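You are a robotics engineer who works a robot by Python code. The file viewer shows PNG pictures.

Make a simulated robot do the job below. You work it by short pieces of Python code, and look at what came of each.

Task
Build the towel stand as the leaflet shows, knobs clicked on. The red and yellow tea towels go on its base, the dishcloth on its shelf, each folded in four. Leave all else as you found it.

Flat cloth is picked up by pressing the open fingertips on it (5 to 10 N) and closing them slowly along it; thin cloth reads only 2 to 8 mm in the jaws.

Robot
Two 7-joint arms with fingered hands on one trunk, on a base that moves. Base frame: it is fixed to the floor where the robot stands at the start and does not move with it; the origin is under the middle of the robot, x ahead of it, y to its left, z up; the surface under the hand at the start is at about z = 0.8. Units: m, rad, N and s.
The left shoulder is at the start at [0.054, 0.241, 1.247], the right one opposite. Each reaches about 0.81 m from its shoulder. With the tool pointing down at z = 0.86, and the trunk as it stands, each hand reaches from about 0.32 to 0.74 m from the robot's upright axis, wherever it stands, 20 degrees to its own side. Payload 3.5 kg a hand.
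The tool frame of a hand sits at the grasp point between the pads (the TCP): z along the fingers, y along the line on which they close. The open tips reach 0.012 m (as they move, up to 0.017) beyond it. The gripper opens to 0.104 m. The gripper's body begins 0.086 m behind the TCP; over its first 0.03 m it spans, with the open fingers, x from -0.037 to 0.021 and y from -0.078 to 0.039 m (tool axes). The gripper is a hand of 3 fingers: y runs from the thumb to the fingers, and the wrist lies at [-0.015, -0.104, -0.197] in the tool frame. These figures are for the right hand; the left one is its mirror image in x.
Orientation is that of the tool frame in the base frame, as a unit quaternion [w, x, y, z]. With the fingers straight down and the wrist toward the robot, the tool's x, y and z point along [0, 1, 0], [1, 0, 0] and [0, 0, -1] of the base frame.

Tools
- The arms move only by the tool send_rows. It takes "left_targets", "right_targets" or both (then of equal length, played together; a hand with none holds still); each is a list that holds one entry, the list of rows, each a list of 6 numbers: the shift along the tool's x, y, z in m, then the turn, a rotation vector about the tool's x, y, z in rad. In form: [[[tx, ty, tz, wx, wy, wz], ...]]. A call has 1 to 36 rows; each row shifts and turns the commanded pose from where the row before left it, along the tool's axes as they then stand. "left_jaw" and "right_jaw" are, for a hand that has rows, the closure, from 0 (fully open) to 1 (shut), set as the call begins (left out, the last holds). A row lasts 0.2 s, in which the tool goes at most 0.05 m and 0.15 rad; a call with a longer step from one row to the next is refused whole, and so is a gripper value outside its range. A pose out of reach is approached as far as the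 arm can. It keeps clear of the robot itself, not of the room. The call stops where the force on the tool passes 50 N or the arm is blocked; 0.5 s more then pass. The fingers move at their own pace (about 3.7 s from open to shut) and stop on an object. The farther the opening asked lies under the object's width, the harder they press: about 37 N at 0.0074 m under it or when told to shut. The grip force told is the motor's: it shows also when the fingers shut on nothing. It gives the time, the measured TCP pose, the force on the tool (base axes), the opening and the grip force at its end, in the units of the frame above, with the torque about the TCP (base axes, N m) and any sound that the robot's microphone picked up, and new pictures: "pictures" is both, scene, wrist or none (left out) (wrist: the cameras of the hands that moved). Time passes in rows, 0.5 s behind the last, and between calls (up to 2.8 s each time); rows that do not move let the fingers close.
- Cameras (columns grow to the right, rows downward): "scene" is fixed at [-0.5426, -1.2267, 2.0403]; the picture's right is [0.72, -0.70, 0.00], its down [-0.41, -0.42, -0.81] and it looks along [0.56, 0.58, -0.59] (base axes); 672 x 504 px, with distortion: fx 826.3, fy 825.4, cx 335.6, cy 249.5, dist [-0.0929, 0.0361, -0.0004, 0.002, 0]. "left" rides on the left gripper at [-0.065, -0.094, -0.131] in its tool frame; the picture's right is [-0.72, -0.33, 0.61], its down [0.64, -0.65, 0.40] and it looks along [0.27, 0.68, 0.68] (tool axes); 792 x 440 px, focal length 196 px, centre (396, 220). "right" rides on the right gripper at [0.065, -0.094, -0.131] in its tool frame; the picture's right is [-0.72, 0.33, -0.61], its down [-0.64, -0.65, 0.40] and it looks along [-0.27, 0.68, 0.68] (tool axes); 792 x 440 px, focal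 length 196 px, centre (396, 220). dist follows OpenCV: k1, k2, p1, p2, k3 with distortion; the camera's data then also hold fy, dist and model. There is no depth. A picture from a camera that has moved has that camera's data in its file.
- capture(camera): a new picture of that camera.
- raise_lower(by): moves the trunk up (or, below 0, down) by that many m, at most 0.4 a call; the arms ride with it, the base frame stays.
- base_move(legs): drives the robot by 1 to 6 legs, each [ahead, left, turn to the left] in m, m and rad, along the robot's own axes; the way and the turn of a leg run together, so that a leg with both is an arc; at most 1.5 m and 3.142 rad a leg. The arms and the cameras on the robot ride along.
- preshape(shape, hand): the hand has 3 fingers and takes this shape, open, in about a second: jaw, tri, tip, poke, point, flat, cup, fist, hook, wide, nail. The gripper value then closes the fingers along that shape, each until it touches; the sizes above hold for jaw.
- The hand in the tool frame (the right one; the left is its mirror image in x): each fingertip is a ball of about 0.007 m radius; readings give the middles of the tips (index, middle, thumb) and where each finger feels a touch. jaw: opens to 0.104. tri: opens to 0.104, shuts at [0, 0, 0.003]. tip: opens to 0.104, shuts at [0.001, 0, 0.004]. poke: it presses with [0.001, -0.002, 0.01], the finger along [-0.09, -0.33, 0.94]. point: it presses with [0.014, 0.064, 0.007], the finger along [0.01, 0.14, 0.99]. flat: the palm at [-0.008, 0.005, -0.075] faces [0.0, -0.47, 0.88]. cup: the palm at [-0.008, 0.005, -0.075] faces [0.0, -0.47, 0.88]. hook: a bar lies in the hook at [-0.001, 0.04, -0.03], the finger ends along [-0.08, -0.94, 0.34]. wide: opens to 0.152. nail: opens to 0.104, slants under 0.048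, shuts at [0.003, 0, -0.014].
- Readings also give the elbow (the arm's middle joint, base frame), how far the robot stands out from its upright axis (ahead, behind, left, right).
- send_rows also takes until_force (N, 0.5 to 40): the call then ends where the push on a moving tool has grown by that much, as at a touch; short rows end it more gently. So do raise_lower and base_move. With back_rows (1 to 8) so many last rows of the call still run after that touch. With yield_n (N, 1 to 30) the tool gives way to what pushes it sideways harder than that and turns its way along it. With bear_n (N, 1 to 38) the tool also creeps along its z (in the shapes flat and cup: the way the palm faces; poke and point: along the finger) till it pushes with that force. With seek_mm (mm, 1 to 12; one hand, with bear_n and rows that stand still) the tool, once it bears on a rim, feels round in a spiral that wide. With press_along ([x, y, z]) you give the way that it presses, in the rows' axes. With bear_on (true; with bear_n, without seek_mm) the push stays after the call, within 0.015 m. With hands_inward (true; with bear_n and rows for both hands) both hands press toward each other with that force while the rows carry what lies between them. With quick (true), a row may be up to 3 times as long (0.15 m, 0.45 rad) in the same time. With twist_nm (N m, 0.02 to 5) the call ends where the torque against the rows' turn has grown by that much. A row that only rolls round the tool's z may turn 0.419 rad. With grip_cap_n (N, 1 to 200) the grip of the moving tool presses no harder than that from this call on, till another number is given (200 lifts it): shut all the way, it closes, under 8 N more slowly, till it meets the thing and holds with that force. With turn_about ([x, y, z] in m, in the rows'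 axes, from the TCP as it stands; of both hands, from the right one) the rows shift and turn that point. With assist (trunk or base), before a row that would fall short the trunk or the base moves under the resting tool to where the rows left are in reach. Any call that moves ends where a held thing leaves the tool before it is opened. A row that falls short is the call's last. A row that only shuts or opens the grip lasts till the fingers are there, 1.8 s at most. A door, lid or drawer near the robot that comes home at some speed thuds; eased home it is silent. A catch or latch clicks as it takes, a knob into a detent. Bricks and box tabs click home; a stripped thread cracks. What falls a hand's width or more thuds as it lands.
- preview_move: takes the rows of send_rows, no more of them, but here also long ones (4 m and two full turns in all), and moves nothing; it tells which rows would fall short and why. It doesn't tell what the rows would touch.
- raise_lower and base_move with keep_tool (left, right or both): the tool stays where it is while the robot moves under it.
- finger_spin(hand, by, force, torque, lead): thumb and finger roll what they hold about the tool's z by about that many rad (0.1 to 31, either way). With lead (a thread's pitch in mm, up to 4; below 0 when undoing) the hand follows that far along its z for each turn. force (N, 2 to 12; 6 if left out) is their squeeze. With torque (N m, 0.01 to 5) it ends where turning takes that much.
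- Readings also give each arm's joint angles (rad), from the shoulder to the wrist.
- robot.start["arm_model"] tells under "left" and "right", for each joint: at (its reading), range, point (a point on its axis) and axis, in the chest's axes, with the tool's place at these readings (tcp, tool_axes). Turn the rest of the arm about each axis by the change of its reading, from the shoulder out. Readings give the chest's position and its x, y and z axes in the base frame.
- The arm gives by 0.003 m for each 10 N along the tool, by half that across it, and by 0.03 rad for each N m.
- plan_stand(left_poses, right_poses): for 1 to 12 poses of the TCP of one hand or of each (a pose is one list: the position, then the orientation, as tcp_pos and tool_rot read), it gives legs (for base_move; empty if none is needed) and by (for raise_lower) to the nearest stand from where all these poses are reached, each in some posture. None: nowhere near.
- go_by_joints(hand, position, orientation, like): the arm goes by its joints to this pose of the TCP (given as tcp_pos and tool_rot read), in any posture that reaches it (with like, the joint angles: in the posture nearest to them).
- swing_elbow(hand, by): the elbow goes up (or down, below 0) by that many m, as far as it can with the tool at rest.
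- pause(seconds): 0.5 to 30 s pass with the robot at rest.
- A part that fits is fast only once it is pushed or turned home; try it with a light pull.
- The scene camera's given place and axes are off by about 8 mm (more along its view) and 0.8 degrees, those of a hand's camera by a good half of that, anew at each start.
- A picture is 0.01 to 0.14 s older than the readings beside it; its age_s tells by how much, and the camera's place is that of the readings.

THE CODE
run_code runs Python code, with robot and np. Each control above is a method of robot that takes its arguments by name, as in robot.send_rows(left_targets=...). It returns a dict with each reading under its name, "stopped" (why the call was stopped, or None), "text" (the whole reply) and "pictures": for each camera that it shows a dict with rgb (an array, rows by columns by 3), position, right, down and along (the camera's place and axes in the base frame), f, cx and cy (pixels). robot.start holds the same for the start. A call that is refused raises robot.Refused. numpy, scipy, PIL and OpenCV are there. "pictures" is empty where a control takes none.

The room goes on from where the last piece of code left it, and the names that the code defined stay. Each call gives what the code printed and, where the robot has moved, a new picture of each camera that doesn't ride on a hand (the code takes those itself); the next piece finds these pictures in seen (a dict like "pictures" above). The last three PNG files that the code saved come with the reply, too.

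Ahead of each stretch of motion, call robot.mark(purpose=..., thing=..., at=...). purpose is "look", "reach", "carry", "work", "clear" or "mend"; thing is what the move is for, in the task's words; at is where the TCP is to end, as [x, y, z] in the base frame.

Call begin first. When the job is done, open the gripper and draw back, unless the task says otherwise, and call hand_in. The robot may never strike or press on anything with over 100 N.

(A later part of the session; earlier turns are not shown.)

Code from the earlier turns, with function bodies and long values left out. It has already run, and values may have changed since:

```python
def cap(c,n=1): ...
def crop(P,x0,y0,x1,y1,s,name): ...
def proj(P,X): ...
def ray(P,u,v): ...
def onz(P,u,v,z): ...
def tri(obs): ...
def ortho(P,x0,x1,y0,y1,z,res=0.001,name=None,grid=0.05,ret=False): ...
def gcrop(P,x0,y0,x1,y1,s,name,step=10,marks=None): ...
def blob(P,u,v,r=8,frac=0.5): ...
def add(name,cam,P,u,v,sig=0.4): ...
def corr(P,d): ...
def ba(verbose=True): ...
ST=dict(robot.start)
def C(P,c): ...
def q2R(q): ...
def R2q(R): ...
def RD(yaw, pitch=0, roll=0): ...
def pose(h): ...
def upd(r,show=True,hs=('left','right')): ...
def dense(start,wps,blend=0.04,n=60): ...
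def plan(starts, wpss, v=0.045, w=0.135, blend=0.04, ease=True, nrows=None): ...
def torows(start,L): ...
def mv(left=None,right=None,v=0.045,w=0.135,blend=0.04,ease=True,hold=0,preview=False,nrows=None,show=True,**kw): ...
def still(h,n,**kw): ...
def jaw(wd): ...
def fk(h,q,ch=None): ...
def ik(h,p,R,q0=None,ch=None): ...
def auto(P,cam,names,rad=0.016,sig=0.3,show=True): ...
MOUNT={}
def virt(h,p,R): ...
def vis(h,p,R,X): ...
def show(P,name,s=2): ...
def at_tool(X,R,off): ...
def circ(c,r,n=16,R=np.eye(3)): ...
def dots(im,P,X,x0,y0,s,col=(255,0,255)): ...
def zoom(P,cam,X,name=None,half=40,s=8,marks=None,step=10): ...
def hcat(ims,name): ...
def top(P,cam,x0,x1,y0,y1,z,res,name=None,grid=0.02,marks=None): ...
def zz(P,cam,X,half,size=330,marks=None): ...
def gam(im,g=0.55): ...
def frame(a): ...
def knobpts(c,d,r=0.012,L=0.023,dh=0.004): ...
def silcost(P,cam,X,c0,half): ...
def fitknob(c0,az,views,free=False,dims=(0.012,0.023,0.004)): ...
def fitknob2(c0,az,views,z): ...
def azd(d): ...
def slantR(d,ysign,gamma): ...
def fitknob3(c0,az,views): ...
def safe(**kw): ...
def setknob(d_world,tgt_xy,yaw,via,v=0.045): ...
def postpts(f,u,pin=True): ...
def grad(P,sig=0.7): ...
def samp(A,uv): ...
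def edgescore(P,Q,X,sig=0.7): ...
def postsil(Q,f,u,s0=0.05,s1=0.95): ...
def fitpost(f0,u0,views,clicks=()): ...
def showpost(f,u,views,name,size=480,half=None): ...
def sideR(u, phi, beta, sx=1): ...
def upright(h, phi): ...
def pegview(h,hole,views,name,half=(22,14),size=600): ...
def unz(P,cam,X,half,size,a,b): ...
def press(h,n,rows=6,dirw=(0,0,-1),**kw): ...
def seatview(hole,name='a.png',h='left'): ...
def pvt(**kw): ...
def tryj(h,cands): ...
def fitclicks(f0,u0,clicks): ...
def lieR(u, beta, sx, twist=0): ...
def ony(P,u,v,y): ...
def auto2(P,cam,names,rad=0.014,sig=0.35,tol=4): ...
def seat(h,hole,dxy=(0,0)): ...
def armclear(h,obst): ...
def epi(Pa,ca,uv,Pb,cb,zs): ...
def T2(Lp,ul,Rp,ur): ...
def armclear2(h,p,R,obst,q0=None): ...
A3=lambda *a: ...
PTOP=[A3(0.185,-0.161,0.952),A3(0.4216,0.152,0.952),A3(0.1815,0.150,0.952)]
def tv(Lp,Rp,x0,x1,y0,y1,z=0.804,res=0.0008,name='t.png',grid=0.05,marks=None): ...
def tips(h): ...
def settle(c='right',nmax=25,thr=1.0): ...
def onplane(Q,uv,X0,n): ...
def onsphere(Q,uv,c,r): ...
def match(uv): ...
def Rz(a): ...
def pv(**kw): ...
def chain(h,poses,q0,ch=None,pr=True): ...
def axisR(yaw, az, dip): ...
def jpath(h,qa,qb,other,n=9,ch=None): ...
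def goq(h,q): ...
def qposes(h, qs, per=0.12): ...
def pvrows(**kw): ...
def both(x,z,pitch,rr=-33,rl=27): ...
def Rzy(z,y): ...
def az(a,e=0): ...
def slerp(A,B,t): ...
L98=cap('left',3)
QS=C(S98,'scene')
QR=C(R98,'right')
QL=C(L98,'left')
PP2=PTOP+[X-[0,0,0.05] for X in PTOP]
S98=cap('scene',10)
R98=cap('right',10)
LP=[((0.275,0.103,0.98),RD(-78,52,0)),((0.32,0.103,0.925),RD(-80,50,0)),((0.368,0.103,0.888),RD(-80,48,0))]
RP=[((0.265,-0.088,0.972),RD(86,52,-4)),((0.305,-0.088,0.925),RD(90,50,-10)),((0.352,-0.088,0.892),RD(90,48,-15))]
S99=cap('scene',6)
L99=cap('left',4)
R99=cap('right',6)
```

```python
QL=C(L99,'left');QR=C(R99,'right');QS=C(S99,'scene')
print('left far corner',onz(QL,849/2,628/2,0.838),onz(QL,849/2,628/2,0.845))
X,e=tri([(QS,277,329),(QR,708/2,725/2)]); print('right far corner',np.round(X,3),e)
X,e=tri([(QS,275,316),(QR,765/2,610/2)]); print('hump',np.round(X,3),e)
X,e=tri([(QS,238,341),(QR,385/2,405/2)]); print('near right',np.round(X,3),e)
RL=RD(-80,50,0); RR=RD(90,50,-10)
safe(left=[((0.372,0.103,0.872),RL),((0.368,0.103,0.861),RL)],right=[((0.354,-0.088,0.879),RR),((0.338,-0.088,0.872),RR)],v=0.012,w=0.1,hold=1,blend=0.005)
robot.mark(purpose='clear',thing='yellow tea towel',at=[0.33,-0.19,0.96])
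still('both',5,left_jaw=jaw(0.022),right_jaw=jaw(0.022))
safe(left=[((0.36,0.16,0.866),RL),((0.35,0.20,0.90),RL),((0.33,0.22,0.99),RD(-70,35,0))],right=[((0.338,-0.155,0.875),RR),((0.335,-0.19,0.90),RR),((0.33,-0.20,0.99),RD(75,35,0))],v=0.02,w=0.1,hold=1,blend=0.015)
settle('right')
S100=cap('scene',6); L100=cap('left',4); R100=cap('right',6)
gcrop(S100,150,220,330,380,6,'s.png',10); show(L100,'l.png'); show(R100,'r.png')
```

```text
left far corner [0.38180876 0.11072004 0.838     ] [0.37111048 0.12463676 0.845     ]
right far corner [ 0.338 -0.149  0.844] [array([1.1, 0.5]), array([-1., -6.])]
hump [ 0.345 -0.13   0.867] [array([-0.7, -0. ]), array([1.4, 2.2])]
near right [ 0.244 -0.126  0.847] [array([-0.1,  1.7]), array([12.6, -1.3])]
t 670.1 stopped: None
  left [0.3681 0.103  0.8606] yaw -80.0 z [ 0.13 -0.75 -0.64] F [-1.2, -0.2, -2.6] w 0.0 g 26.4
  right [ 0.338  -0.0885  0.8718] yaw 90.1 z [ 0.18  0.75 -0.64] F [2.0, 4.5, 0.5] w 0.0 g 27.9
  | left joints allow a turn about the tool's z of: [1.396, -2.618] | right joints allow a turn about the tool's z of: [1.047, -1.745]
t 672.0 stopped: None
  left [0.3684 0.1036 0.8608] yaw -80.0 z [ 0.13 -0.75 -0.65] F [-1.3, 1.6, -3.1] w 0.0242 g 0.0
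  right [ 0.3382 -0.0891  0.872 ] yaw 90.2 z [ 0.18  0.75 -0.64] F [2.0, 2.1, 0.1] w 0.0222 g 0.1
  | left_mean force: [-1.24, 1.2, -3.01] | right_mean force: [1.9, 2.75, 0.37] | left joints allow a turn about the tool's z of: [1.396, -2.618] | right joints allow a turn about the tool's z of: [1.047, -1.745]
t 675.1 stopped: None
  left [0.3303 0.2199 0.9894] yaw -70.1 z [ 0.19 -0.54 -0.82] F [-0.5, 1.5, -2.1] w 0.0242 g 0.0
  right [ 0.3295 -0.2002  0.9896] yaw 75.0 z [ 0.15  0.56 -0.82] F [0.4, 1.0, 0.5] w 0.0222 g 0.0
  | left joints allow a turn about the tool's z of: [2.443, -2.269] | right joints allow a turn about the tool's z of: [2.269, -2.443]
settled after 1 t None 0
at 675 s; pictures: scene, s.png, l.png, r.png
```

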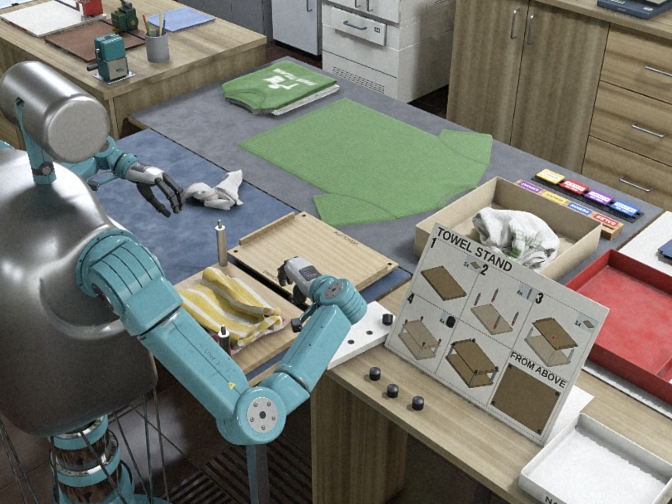

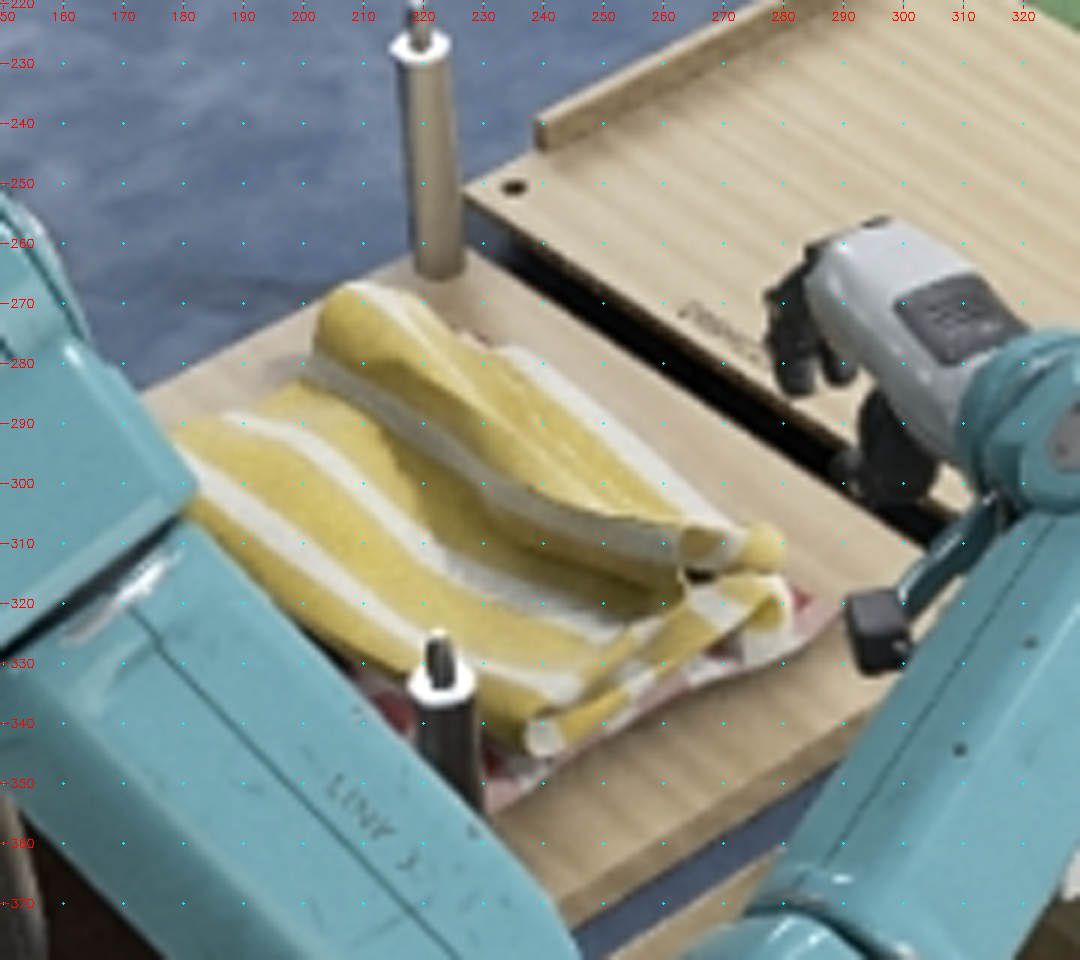

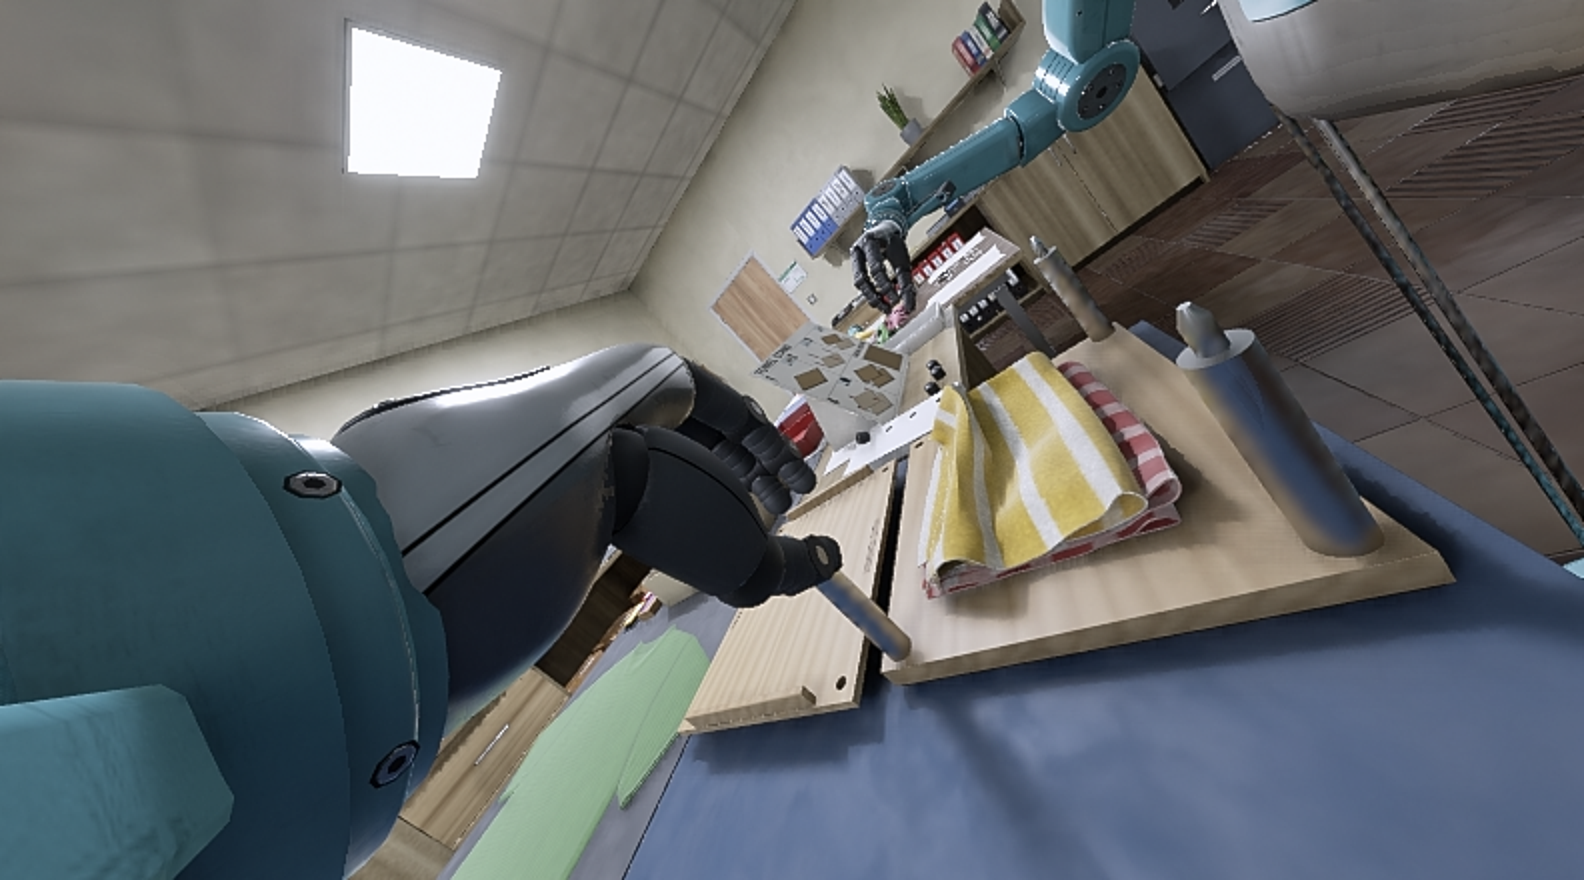

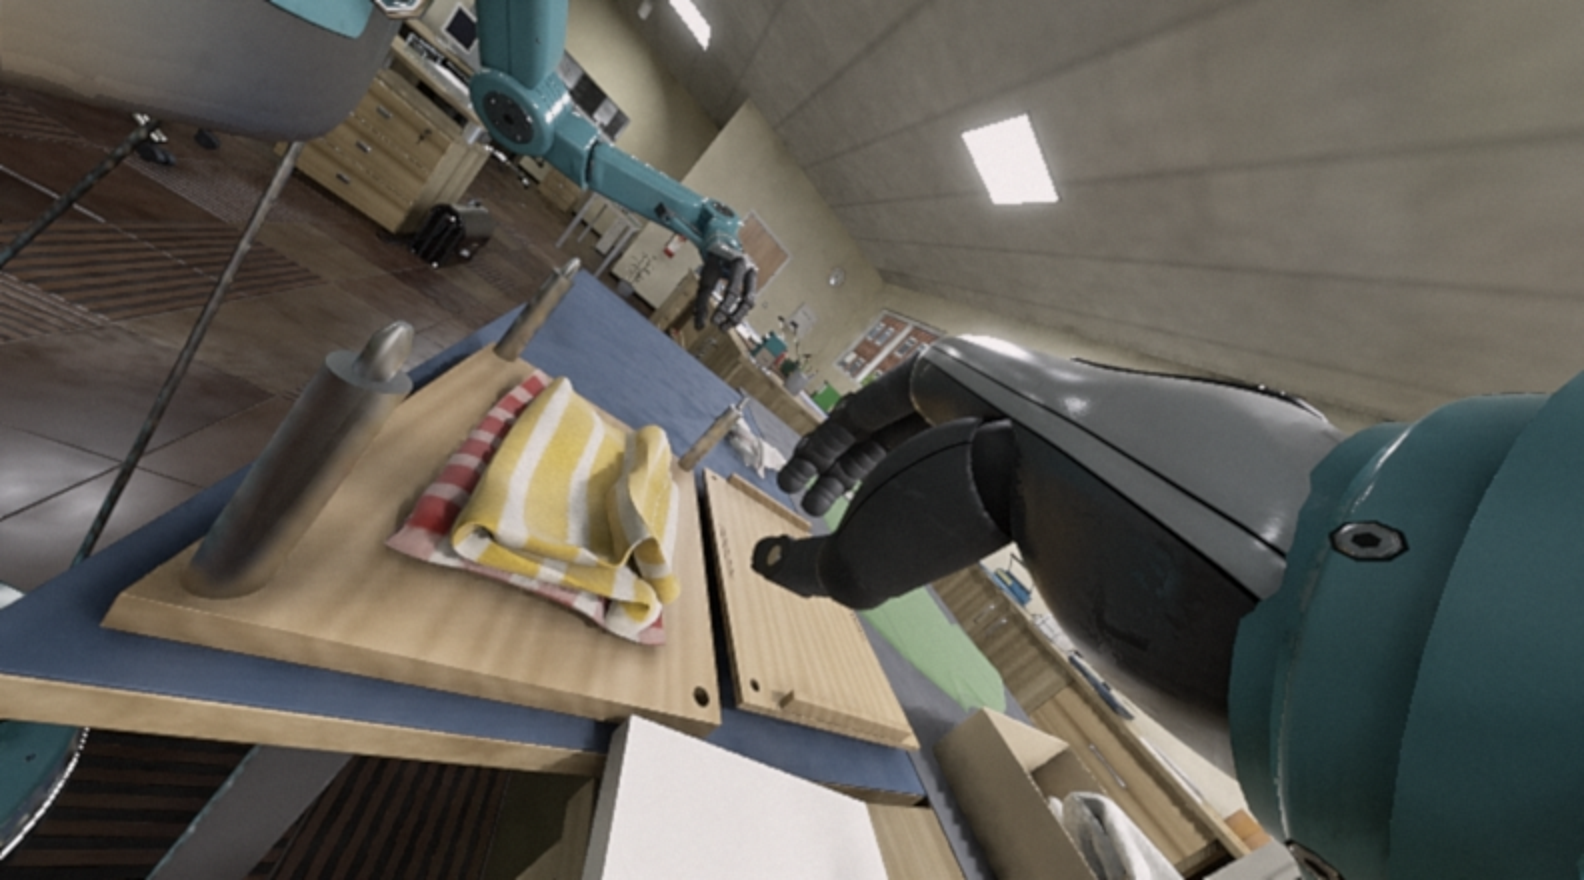

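```python
L100=cap('left',8); R100=cap('right',8)
gcrop(L100,450,165,600,310,7,'l.png',10); gcrop(R100,185,180,350,330,7,'r.png',10)
tv(L100,R100,0.17,0.45,-0.18,0.18,z=0.845,res=0.0005,name='t.png',grid=0.05)
```

```text
at 675 s; pictures: l.png, r.png, t.png
```

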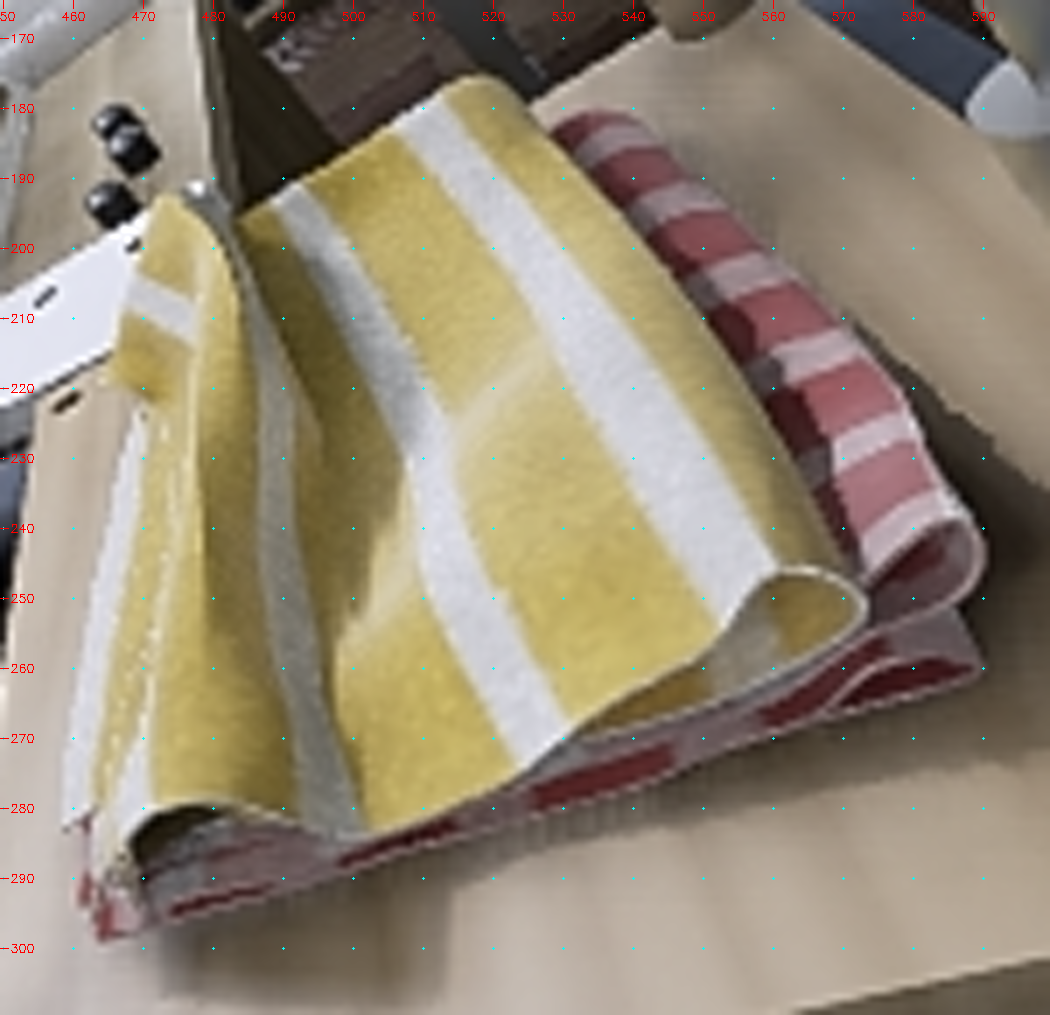

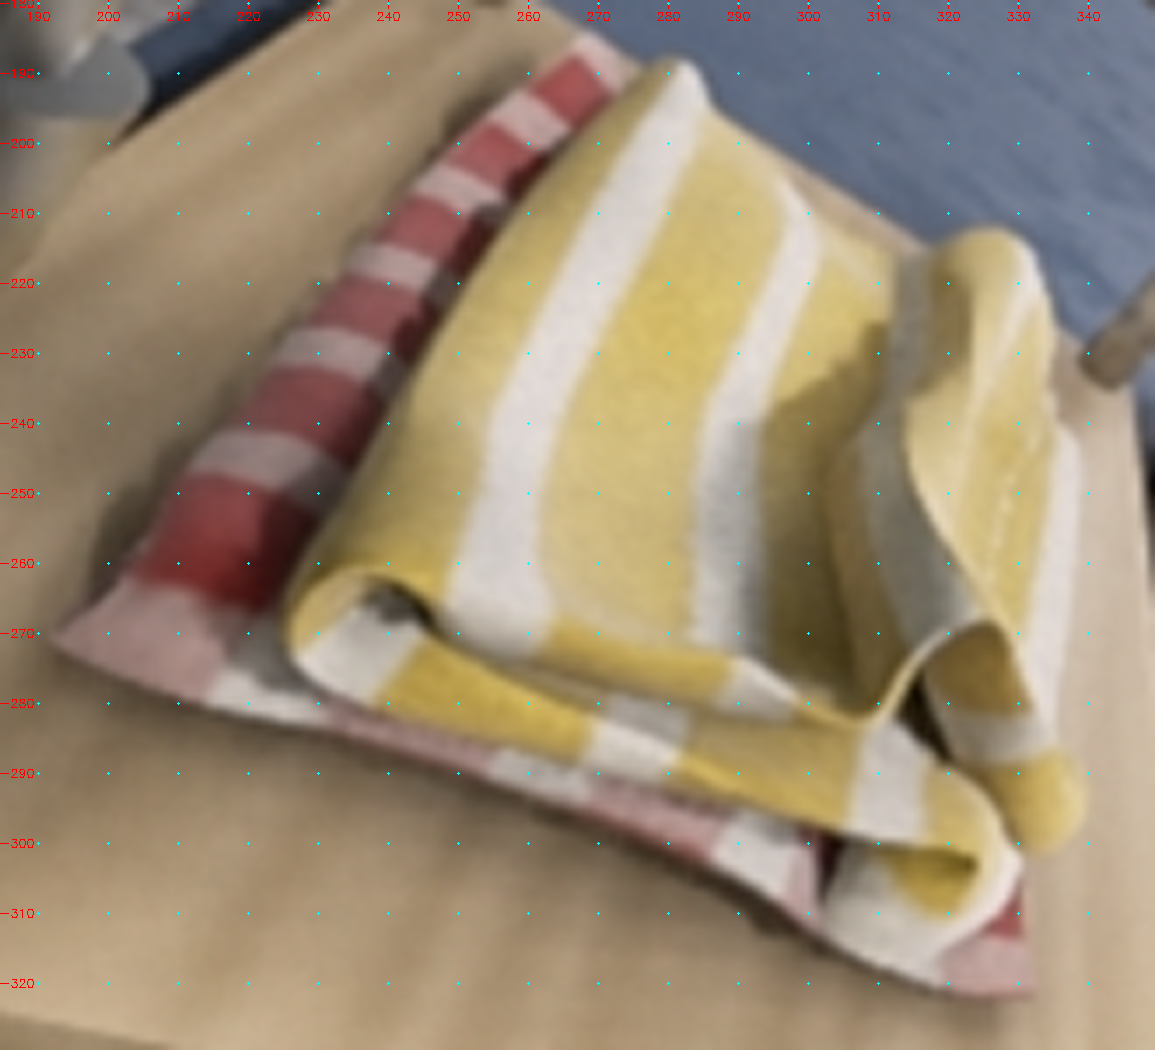

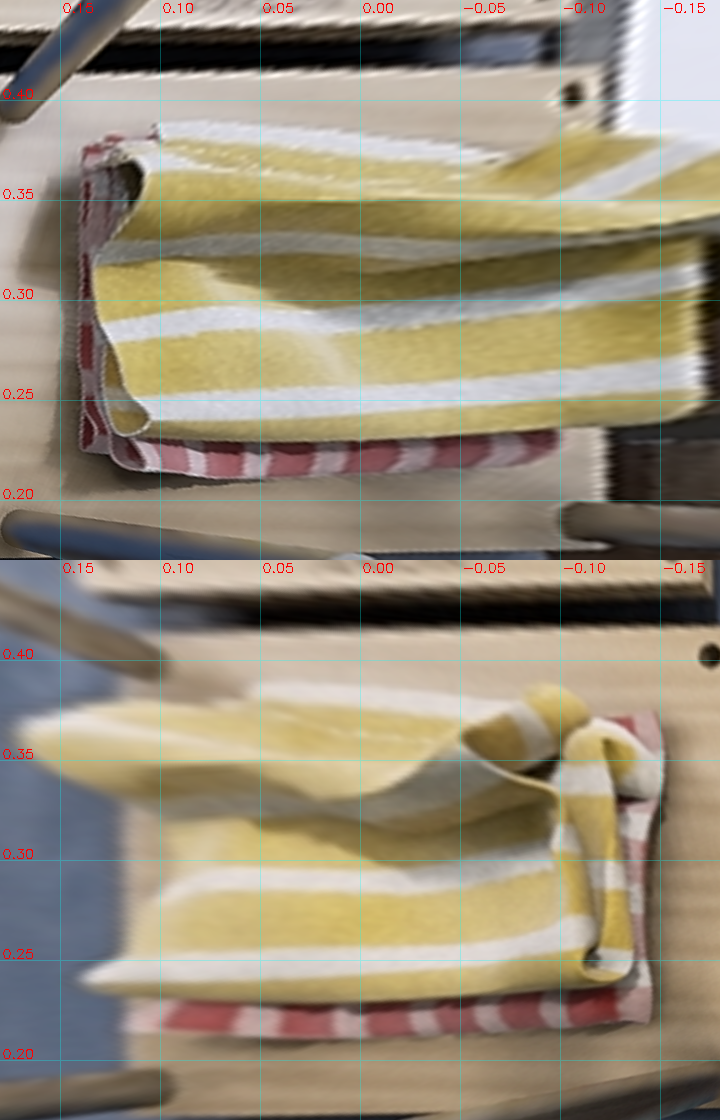

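```python
QL=C(L100,'left');QR=C(R100,'right');QS=C(S100,'scene')
def T(*o):
    X,e=tri(list(o)); return np.round(X,3),np.round(e,1).tolist()
print('L ridge top',T((QL,477,279),(QS,208,266.7)),T((QL,477,279),(QR,327,212)))
print('L s1 end',T((QL,468.5,284),(QS,212,267.5)),T((QL,468.5,284),(QR,331,215)))
print('L s2 end',T((QL,497,284),(QS,202,280)),T((QL,497,284),(QR,314,216)))
print('L s4 end',T((QL,557,251),(QR,282,189)))
print('L lower corner',onz(QL,459,283,0.838))
print('R ridge top',T((QR,324,269),(QS,263.5,307)),T((QR,324,269),(QL,478,191)))
print('R s1',T((QR,327,287),(QS,271,311)))
print('R M',T((QR,336,298),(QS,278,313)))
print('R valley',T((QR,309,283),(QS,263,319)))
print('R lower s7',T((QR,312,291),(QS,268,318)))
```

```text
L ridge top (array([0.349, 0.123, 0.86 ]), [[-3.5, -0.5], [-1.2, 1.5]]) (array([0.343, 0.127, 0.861]), [[-0.2, -0.0], [-0.1, -0.0]])
L s1 end (array([0.363, 0.123, 0.855]), [[-0.8, -0.1], [-0.3, 0.4]]) (array([0.357, 0.13 , 0.86 ]), [[0.5, 0.1], [0.3, 0.0]])
L s2 end (array([0.33 , 0.121, 0.836]), [[-0.6, -0.1], [-0.2, 0.2]]) (array([0.327, 0.123, 0.837]), [[0.9, 0.0], [0.5, 0.1]])
L s4 end (array([0.242, 0.119, 0.852]), [[3.1, -0.9], [1.5, 0.8]])
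L lower corner [0.39321024 0.09477801 0.838     ]
R ridge top (array([ 0.333, -0.107,  0.884]), [[1.3, -0.3], [-0.3, 0.7]]) (array([ 0.325, -0.115,  0.886]), [[-3.4, 0.0], [-1.9, 0.2]])
R s1 (array([ 0.361, -0.099,  0.852]), [[0.8, -0.3], [-0.2, 0.5]])
R M (array([ 0.38 , -0.103,  0.842]), [[-1.8, 0.0], [0.7, -0.9]])
R valley (array([ 0.33 , -0.108,  0.853]), [[0.1, -0.1], [-0.0, 0.1]])
R lower s7 (array([ 0.34 , -0.114,  0.851]), [[1.8, -1.3], [-0.0, 1.2]])
at 675 s; pictures: none, as the robot has not moved
```

```python
RL=RD(-82,52,0); RR=RD(90,52,0)
robot.mark(purpose='mend',thing='yellow tea towel',at=[0.343,-0.076,0.892])
safe(left=[((0.342,0.17,0.90),RL),((0.348,0.135,0.867),RL)],right=[((0.34,-0.17,0.92),RR),((0.343,-0.135,0.893),RR)],v=0.025,w=0.1,hold=2,blend=0.015,left_jaw=jaw(0.035),right_jaw=jaw(0.035))
L101=cap('left',6); R101=cap('right',6)
print(np.round(tips('left'),3),np.round(tips('right'),3))
QL=C(L101,'left');QR=C(R101,'right')
tl=tips('left')[2]; tr=tips('right')[2]
gcrop(L101,370,190,560,350,6,'l.png',10,marks=[proj(QL,tl+np.array([0,-d,0]))[0][0] for d in (0,0.025,0.05)]); gcrop(R101,250,180,440,360,6,'r.png',10,marks=[proj(QR,tr+np.array([0,d,0]))[0][0] for d in (0,0.035,0.06)])
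```

```text
t 677.2 stopped: None
  left [0.3479 0.1352 0.8671] yaw -82.1 z [ 0.11 -0.78 -0.61] F [-0.9, 2.0, -3.1] w 0.0352 g 0.0
  right [ 0.3437 -0.1346  0.8929] yaw 90.3 z [-0.01  0.79 -0.61] F [2.2, 1.8, -0.1] w 0.0345 g 0.1
  | left_mean force: [-1.27, 2.29, -3.25] | right_mean force: [2.09, 1.47, 0.06] | left joints allow a turn about the tool's z of: [1.396, -4.363] | right joints allow a turn about the tool's z of: [1.222, -1.396]
[[0.345 0.117 0.883]
 [0.361 0.12  0.885]
 [0.346 0.148 0.846]] [[ 0.338 -0.117  0.91 ]
 [ 0.355 -0.116  0.91 ]
 [ 0.344 -0.149  0.871]]
at 677 s; pictures: scene, l.png, r.png
```

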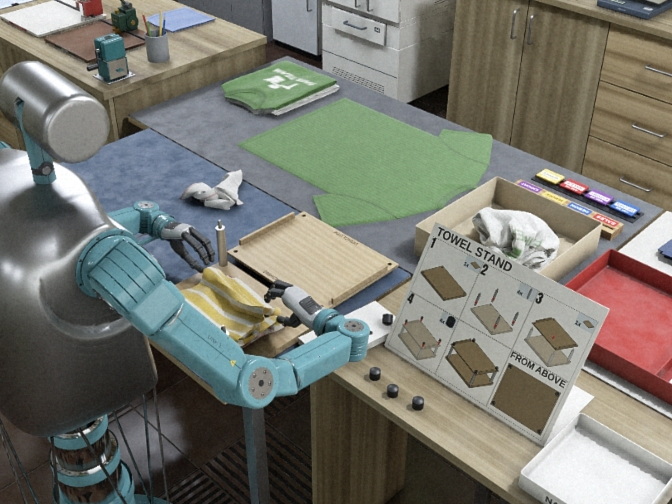

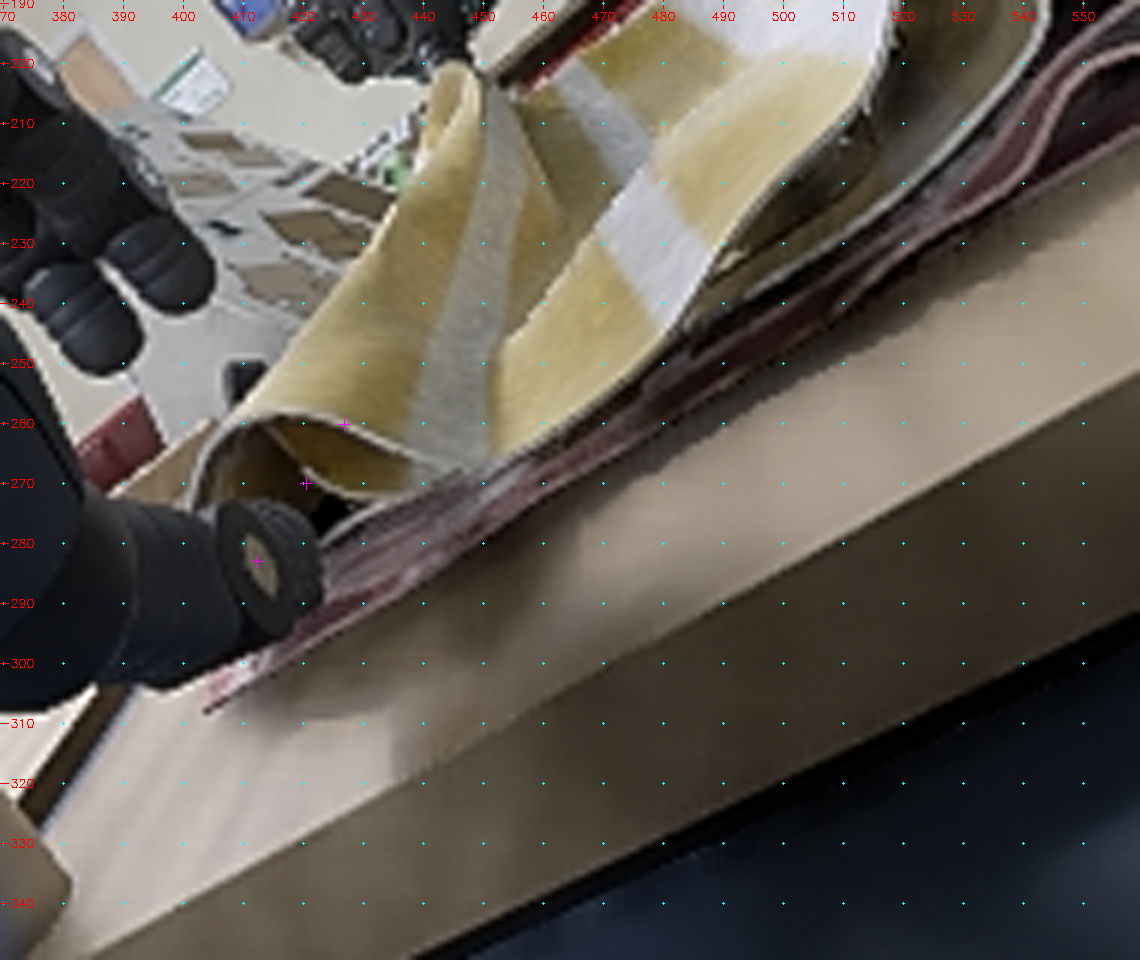

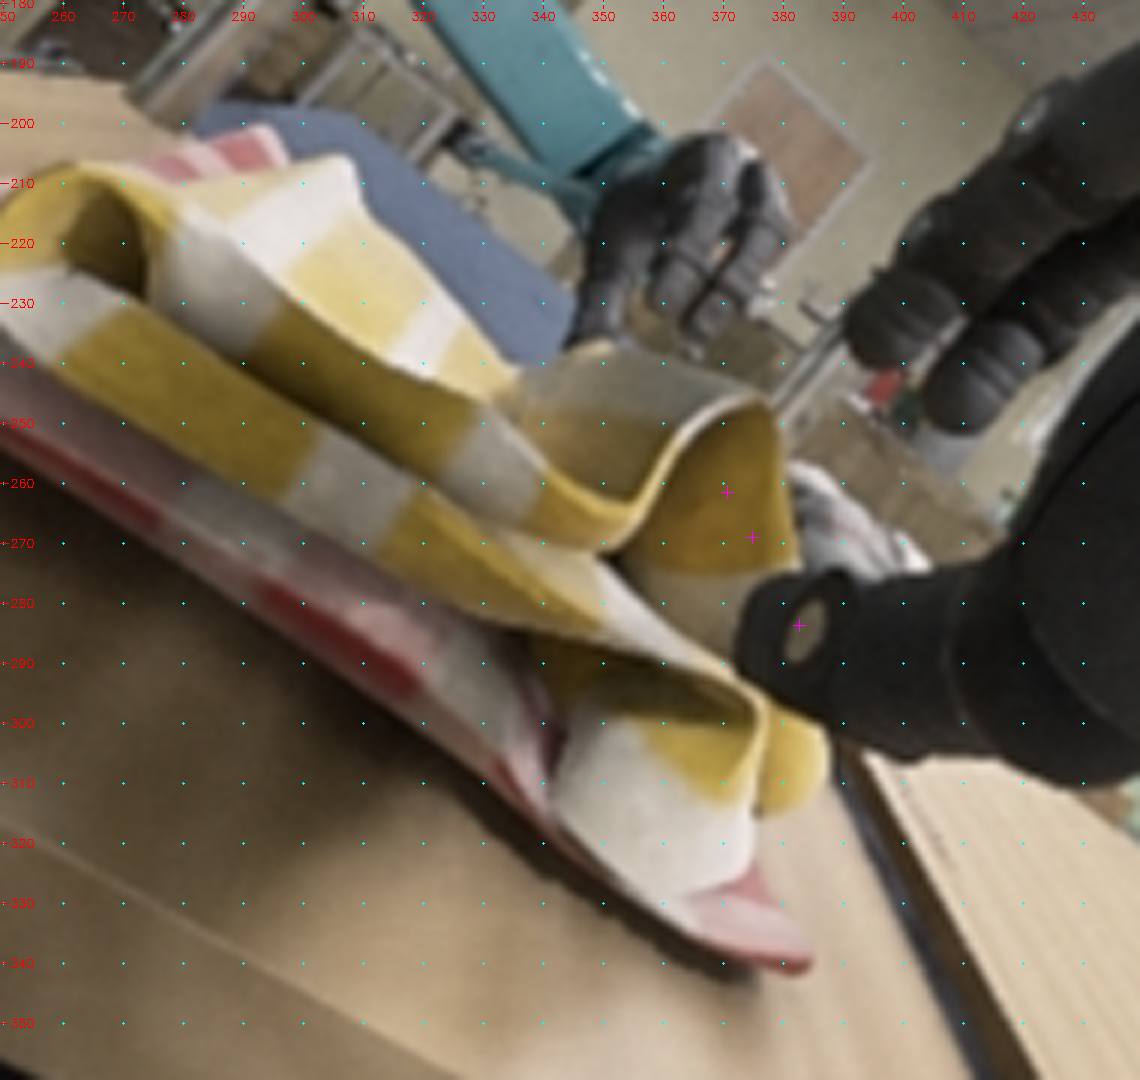

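```python
print('left outer',[np.round(ony(QL,u,v,0.124),3) for u,v in ((401,273),(406,262),(416,258),(430,261),(445,267))])
for y in (0.115,0.103): print('left inner',y,[np.round(ony(QL,u,v,y),3) for u,v in ((414,260.5),(420,267),(428,271.5),(438,271))])
print('left floor',[np.round(ony(QL,u,v,0.118),3) for u,v in ((424,279),(435,273))])
print('right',[np.round(ony(QR,u,v,-0.11),3) for u,v in ((355,268),(364,252),(376,246),(380,258),(382,275),(360,283),(372,292))])
Q0=C(R100,'right')
print(T((QR,375,246),(Q0,324,268.5)),T((QR,352,271),(Q0,309,283)),T((QR,381,274),(Q0,332,281)),T((QR,350,285),(Q0,306,298)),T((QR,378,315),(Q0,335,301)))
Q0=C(L100,'left')
print(T((QL,416,258),(Q0,479,279.3)),T((QL,445,267),(Q0,497,284)))
```

```text
left outer [array([0.364, 0.124, 0.855]), array([0.352, 0.124, 0.86 ]), array([0.342, 0.124, 0.857]), array([0.333, 0.124, 0.848]), array([0.326, 0.124, 0.836])]
left inner 0.115 [array([0.35 , 0.115, 0.856]), array([0.349, 0.115, 0.847]), array([0.345, 0.115, 0.84 ]), array([0.337, 0.115, 0.835])]
left inner 0.103 [array([0.356, 0.103, 0.854]), array([0.355, 0.103, 0.845]), array([0.351, 0.103, 0.837]), array([0.342, 0.103, 0.832])]
left floor [array([0.352, 0.118, 0.837]), array([0.339, 0.118, 0.836])]
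right [array([ 0.329, -0.11 ,  0.86 ]), array([ 0.326, -0.11 ,  0.877]), array([ 0.331, -0.11 ,  0.888]), array([ 0.342, -0.11 ,  0.882]), array([ 0.354, -0.11 ,  0.87 ]), array([ 0.342, -0.11 ,  0.852]), array([ 0.357, -0.11 ,  0.852])]
(array([ 0.329, -0.114,  0.888]), [[-0.2, -0.1], [0.1, 0.1]]) (array([ 0.328, -0.113,  0.857]), [[-0.0, -0.0], [0.0, 0.0]]) (array([ 0.355, -0.106,  0.87 ]), [[0.1, 0.1], [-0.1, -0.0]]) (array([ 0.329, -0.133,  0.852]), [[0.5, 0.2], [-0.4, -0.1]]) (array([ 0.385, -0.1  ,  0.834]), [[1.5, 0.8], [-1.0, -0.5]])
(array([0.342, 0.125, 0.857]), [[-0.5, 0.4], [0.3, -0.2]]) (array([0.328, 0.121, 0.836]), [[-0.9, 0.5], [0.6, -0.3]])
at 677 s; pictures: none, as the robot has not moved
```

```python
RL=RD(-80,52,0)
safe(left=[((0.363,0.125,0.867),RL),((0.364,0.080,0.867),RL),((0.376,0.080,0.867),RL)],right=[((0.342,-0.115,0.892),RR),((0.342,-0.074,0.890),RR),((0.37,-0.074,0.886),RR)],v=0.014,w=0.1,hold=2,blend=0.004)
L102=cap('left',6); R102=cap('right',6); S102=cap('scene',6)
print(np.round(tips('left'),3),np.round(tips('right'),3))
gcrop(L102,350,170,540,330,6,'l.png',10); gcrop(R102,270,170,460,350,6,'r.png',10); gcrop(S102,170,230,320,360,7,'s.png',10)
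```

```text
t 679.5 stopped: None
  left [0.3763 0.0802 0.8671] yaw -80.0 z [ 0.14 -0.78 -0.61] F [-2.0, 2.3, -3.4] w 0.0352 g 0.0
  right [ 0.3701 -0.0745  0.8861] yaw 89.8 z [ 0.    0.79 -0.61] F [1.4, 2.5, 0.4] w 0.0345 g 0.1
  | left_mean force: [-1.57, 2.24, -3.42] | right_mean force: [1.24, 2.17, 0.38] | left joints allow a turn about the tool's z of: [1.396, -2.269] | right joints allow a turn about the tool's z of: [1.047, -0.698]
[[0.374 0.062 0.883]
 [0.39  0.065 0.885]
 [0.374 0.093 0.846]] [[ 0.364 -0.057  0.903]
 [ 0.381 -0.056  0.903]
 [ 0.37  -0.088  0.864]]
at 680 s; pictures: scene, l.png, r.png, s.png
```

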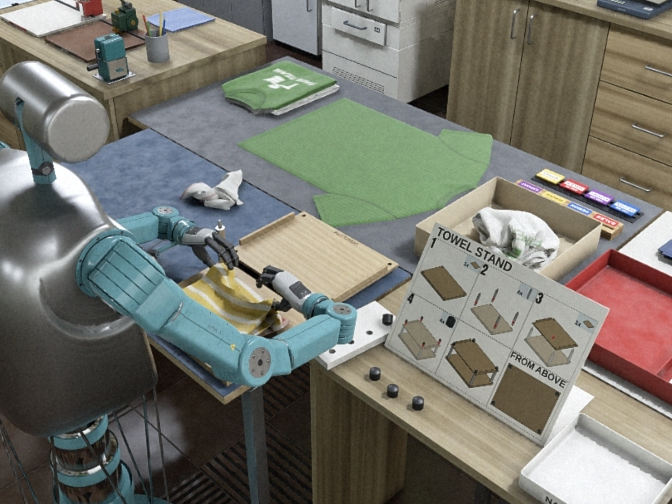

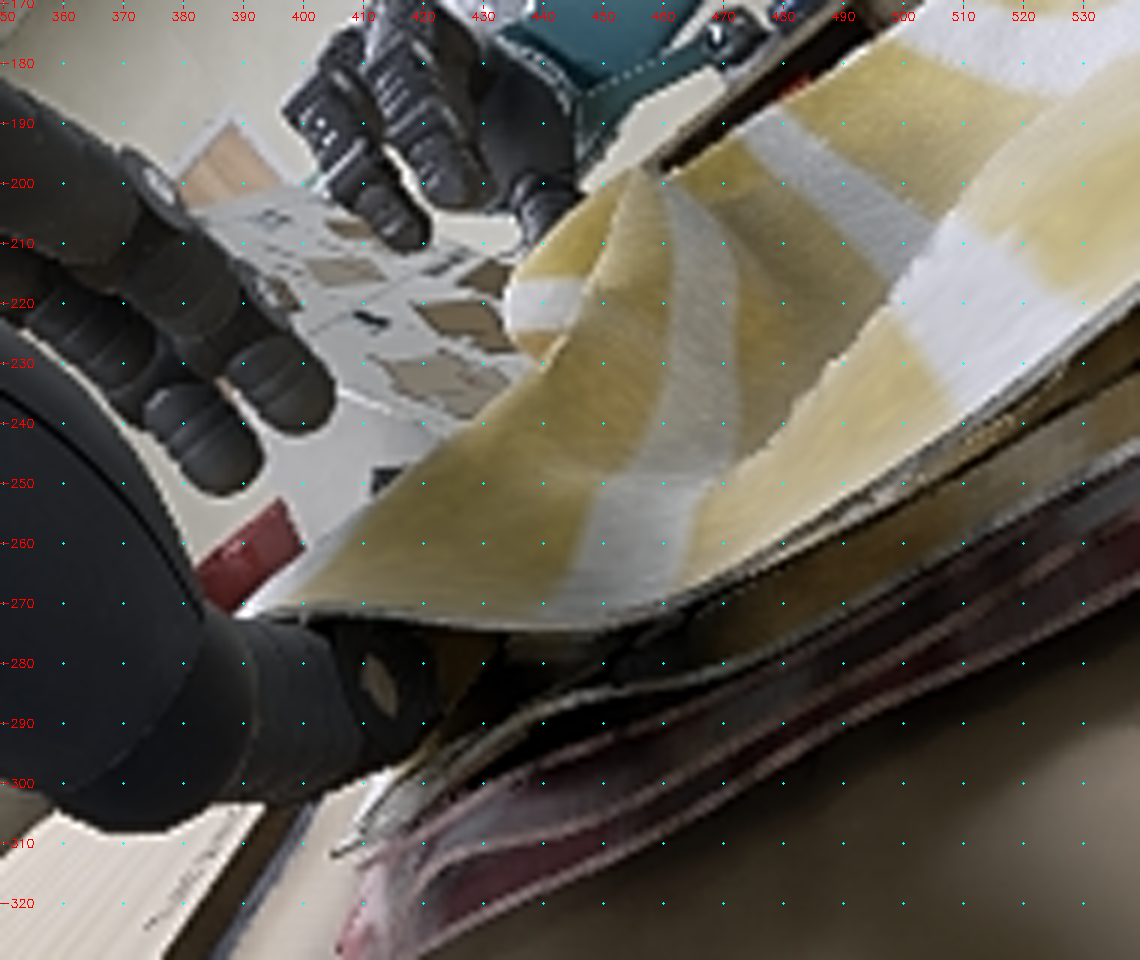

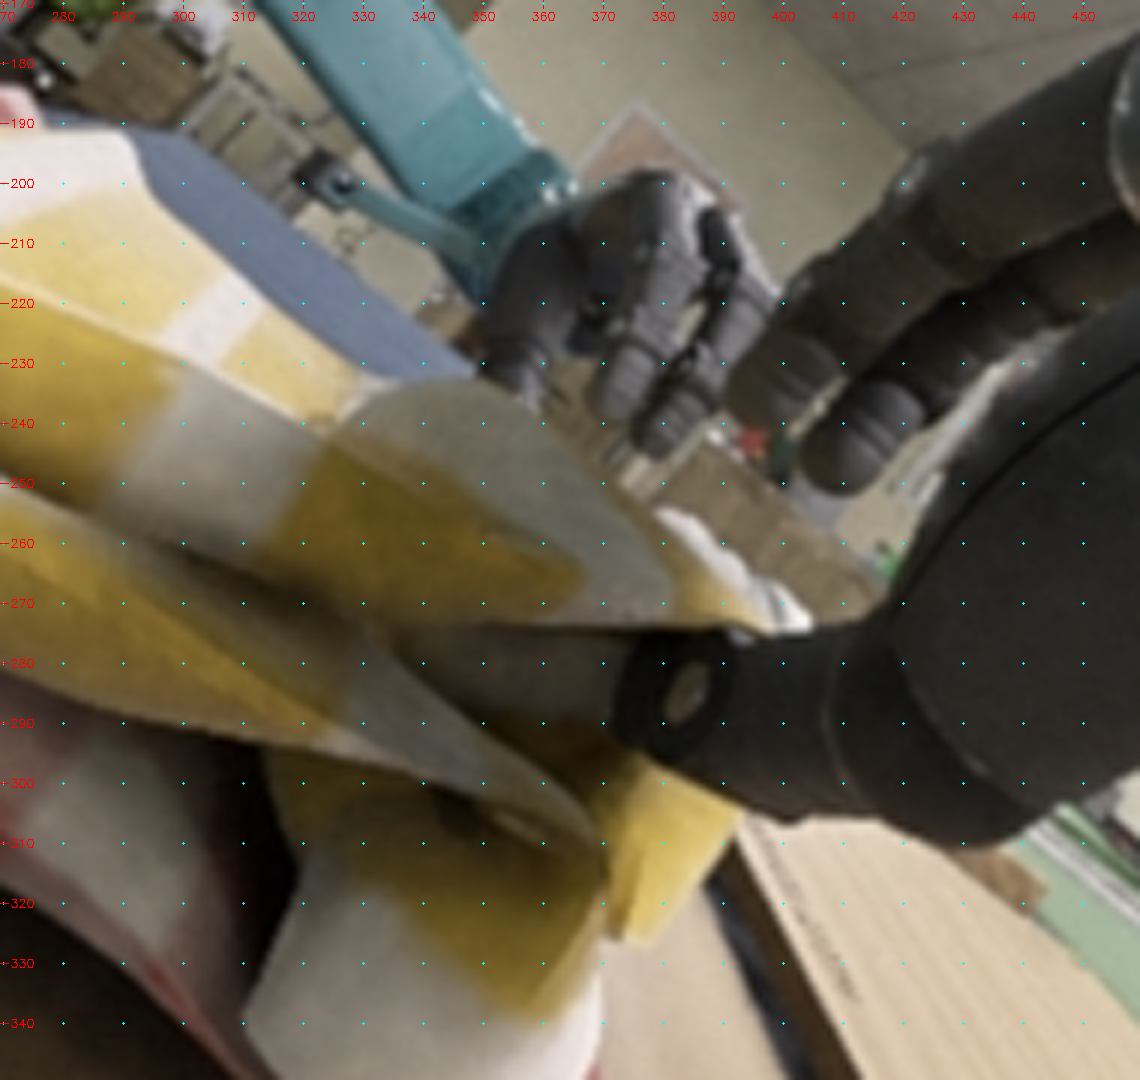

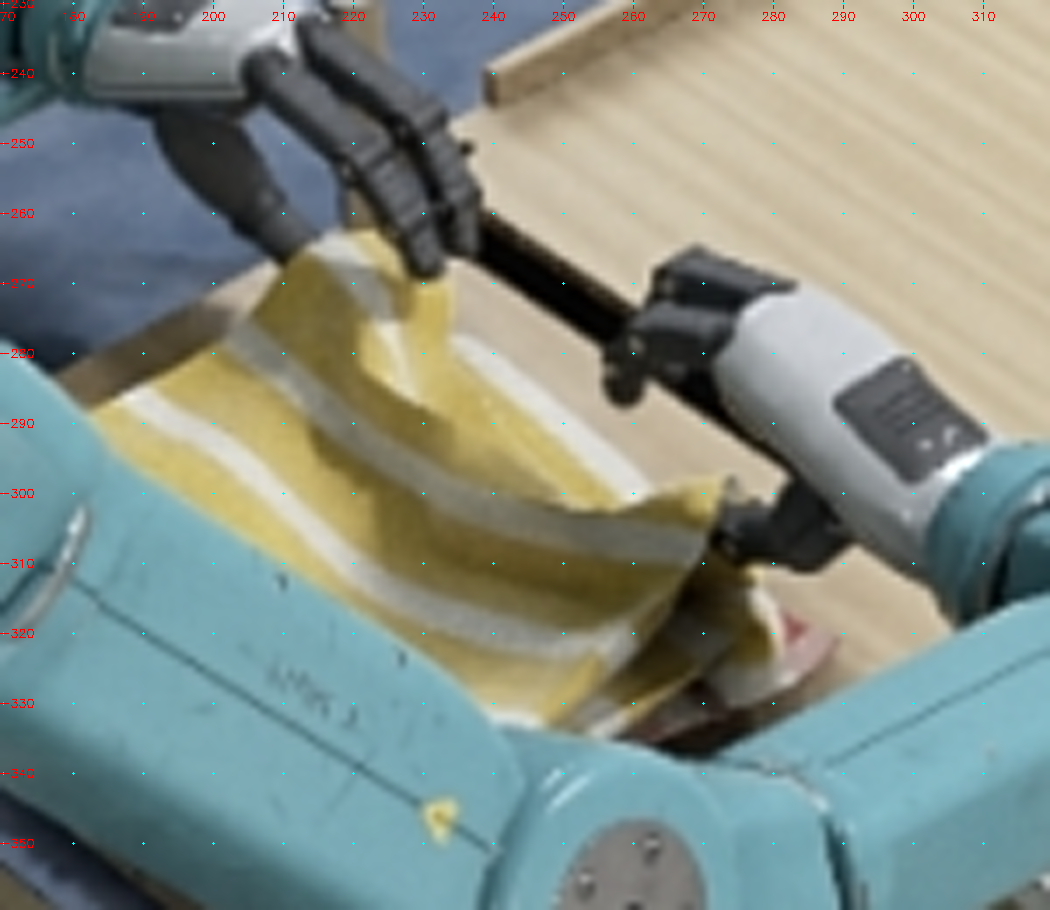

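```python
robot.mark(purpose='work',thing='yellow tea towel',at=[0.24,-0.075,0.94])
mv(left=[((0.376,0.080,0.865),RL)],right=[((0.369,-0.070,0.882),RR)],nrows=2,hold=7,left_jaw=1.0,right_jaw=1.0)
print(ST['left_fingertips'],ST['right_fingertips'])
L103=cap('left',4); R103=cap('right',4)
gcrop(L103,350,170,540,330,6,'l.png',10); gcrop(R103,270,170,460,350,6,'r.png',10)
```

```text
t 681.8 stopped: None
  left [0.3762 0.0804 0.8649] yaw -80.0 z [ 0.13 -0.78 -0.62] F [-1.7, 2.6, -3.1] w 0.0 g 25.8
  right [ 0.3692 -0.0706  0.8817] yaw 90.2 z [ 0.01  0.78 -0.62] F [1.9, 1.8, 0.5] w 0.0 g 27.7
  | left_mean force: [-1.57, 2.6, -2.96] | right_mean force: [1.99, 1.68, 0.46] | left joints allow a turn about the tool's z of: [1.396, -2.269] | right joints allow a turn about the tool's z of: [1.047, -0.524]
[[-0.005, 0.0044, 0.004], [0.0109, 0.0035, 0.0032], [-0.0004, -0.0096, 0.0042]] [[0.0059, 0.0051, 0.0054], [-0.0105, 0.0033, 0.0059], [-0.0001, -0.0077, 0.0042]]
at 682 s; pictures: scene, l.png, r.png
```

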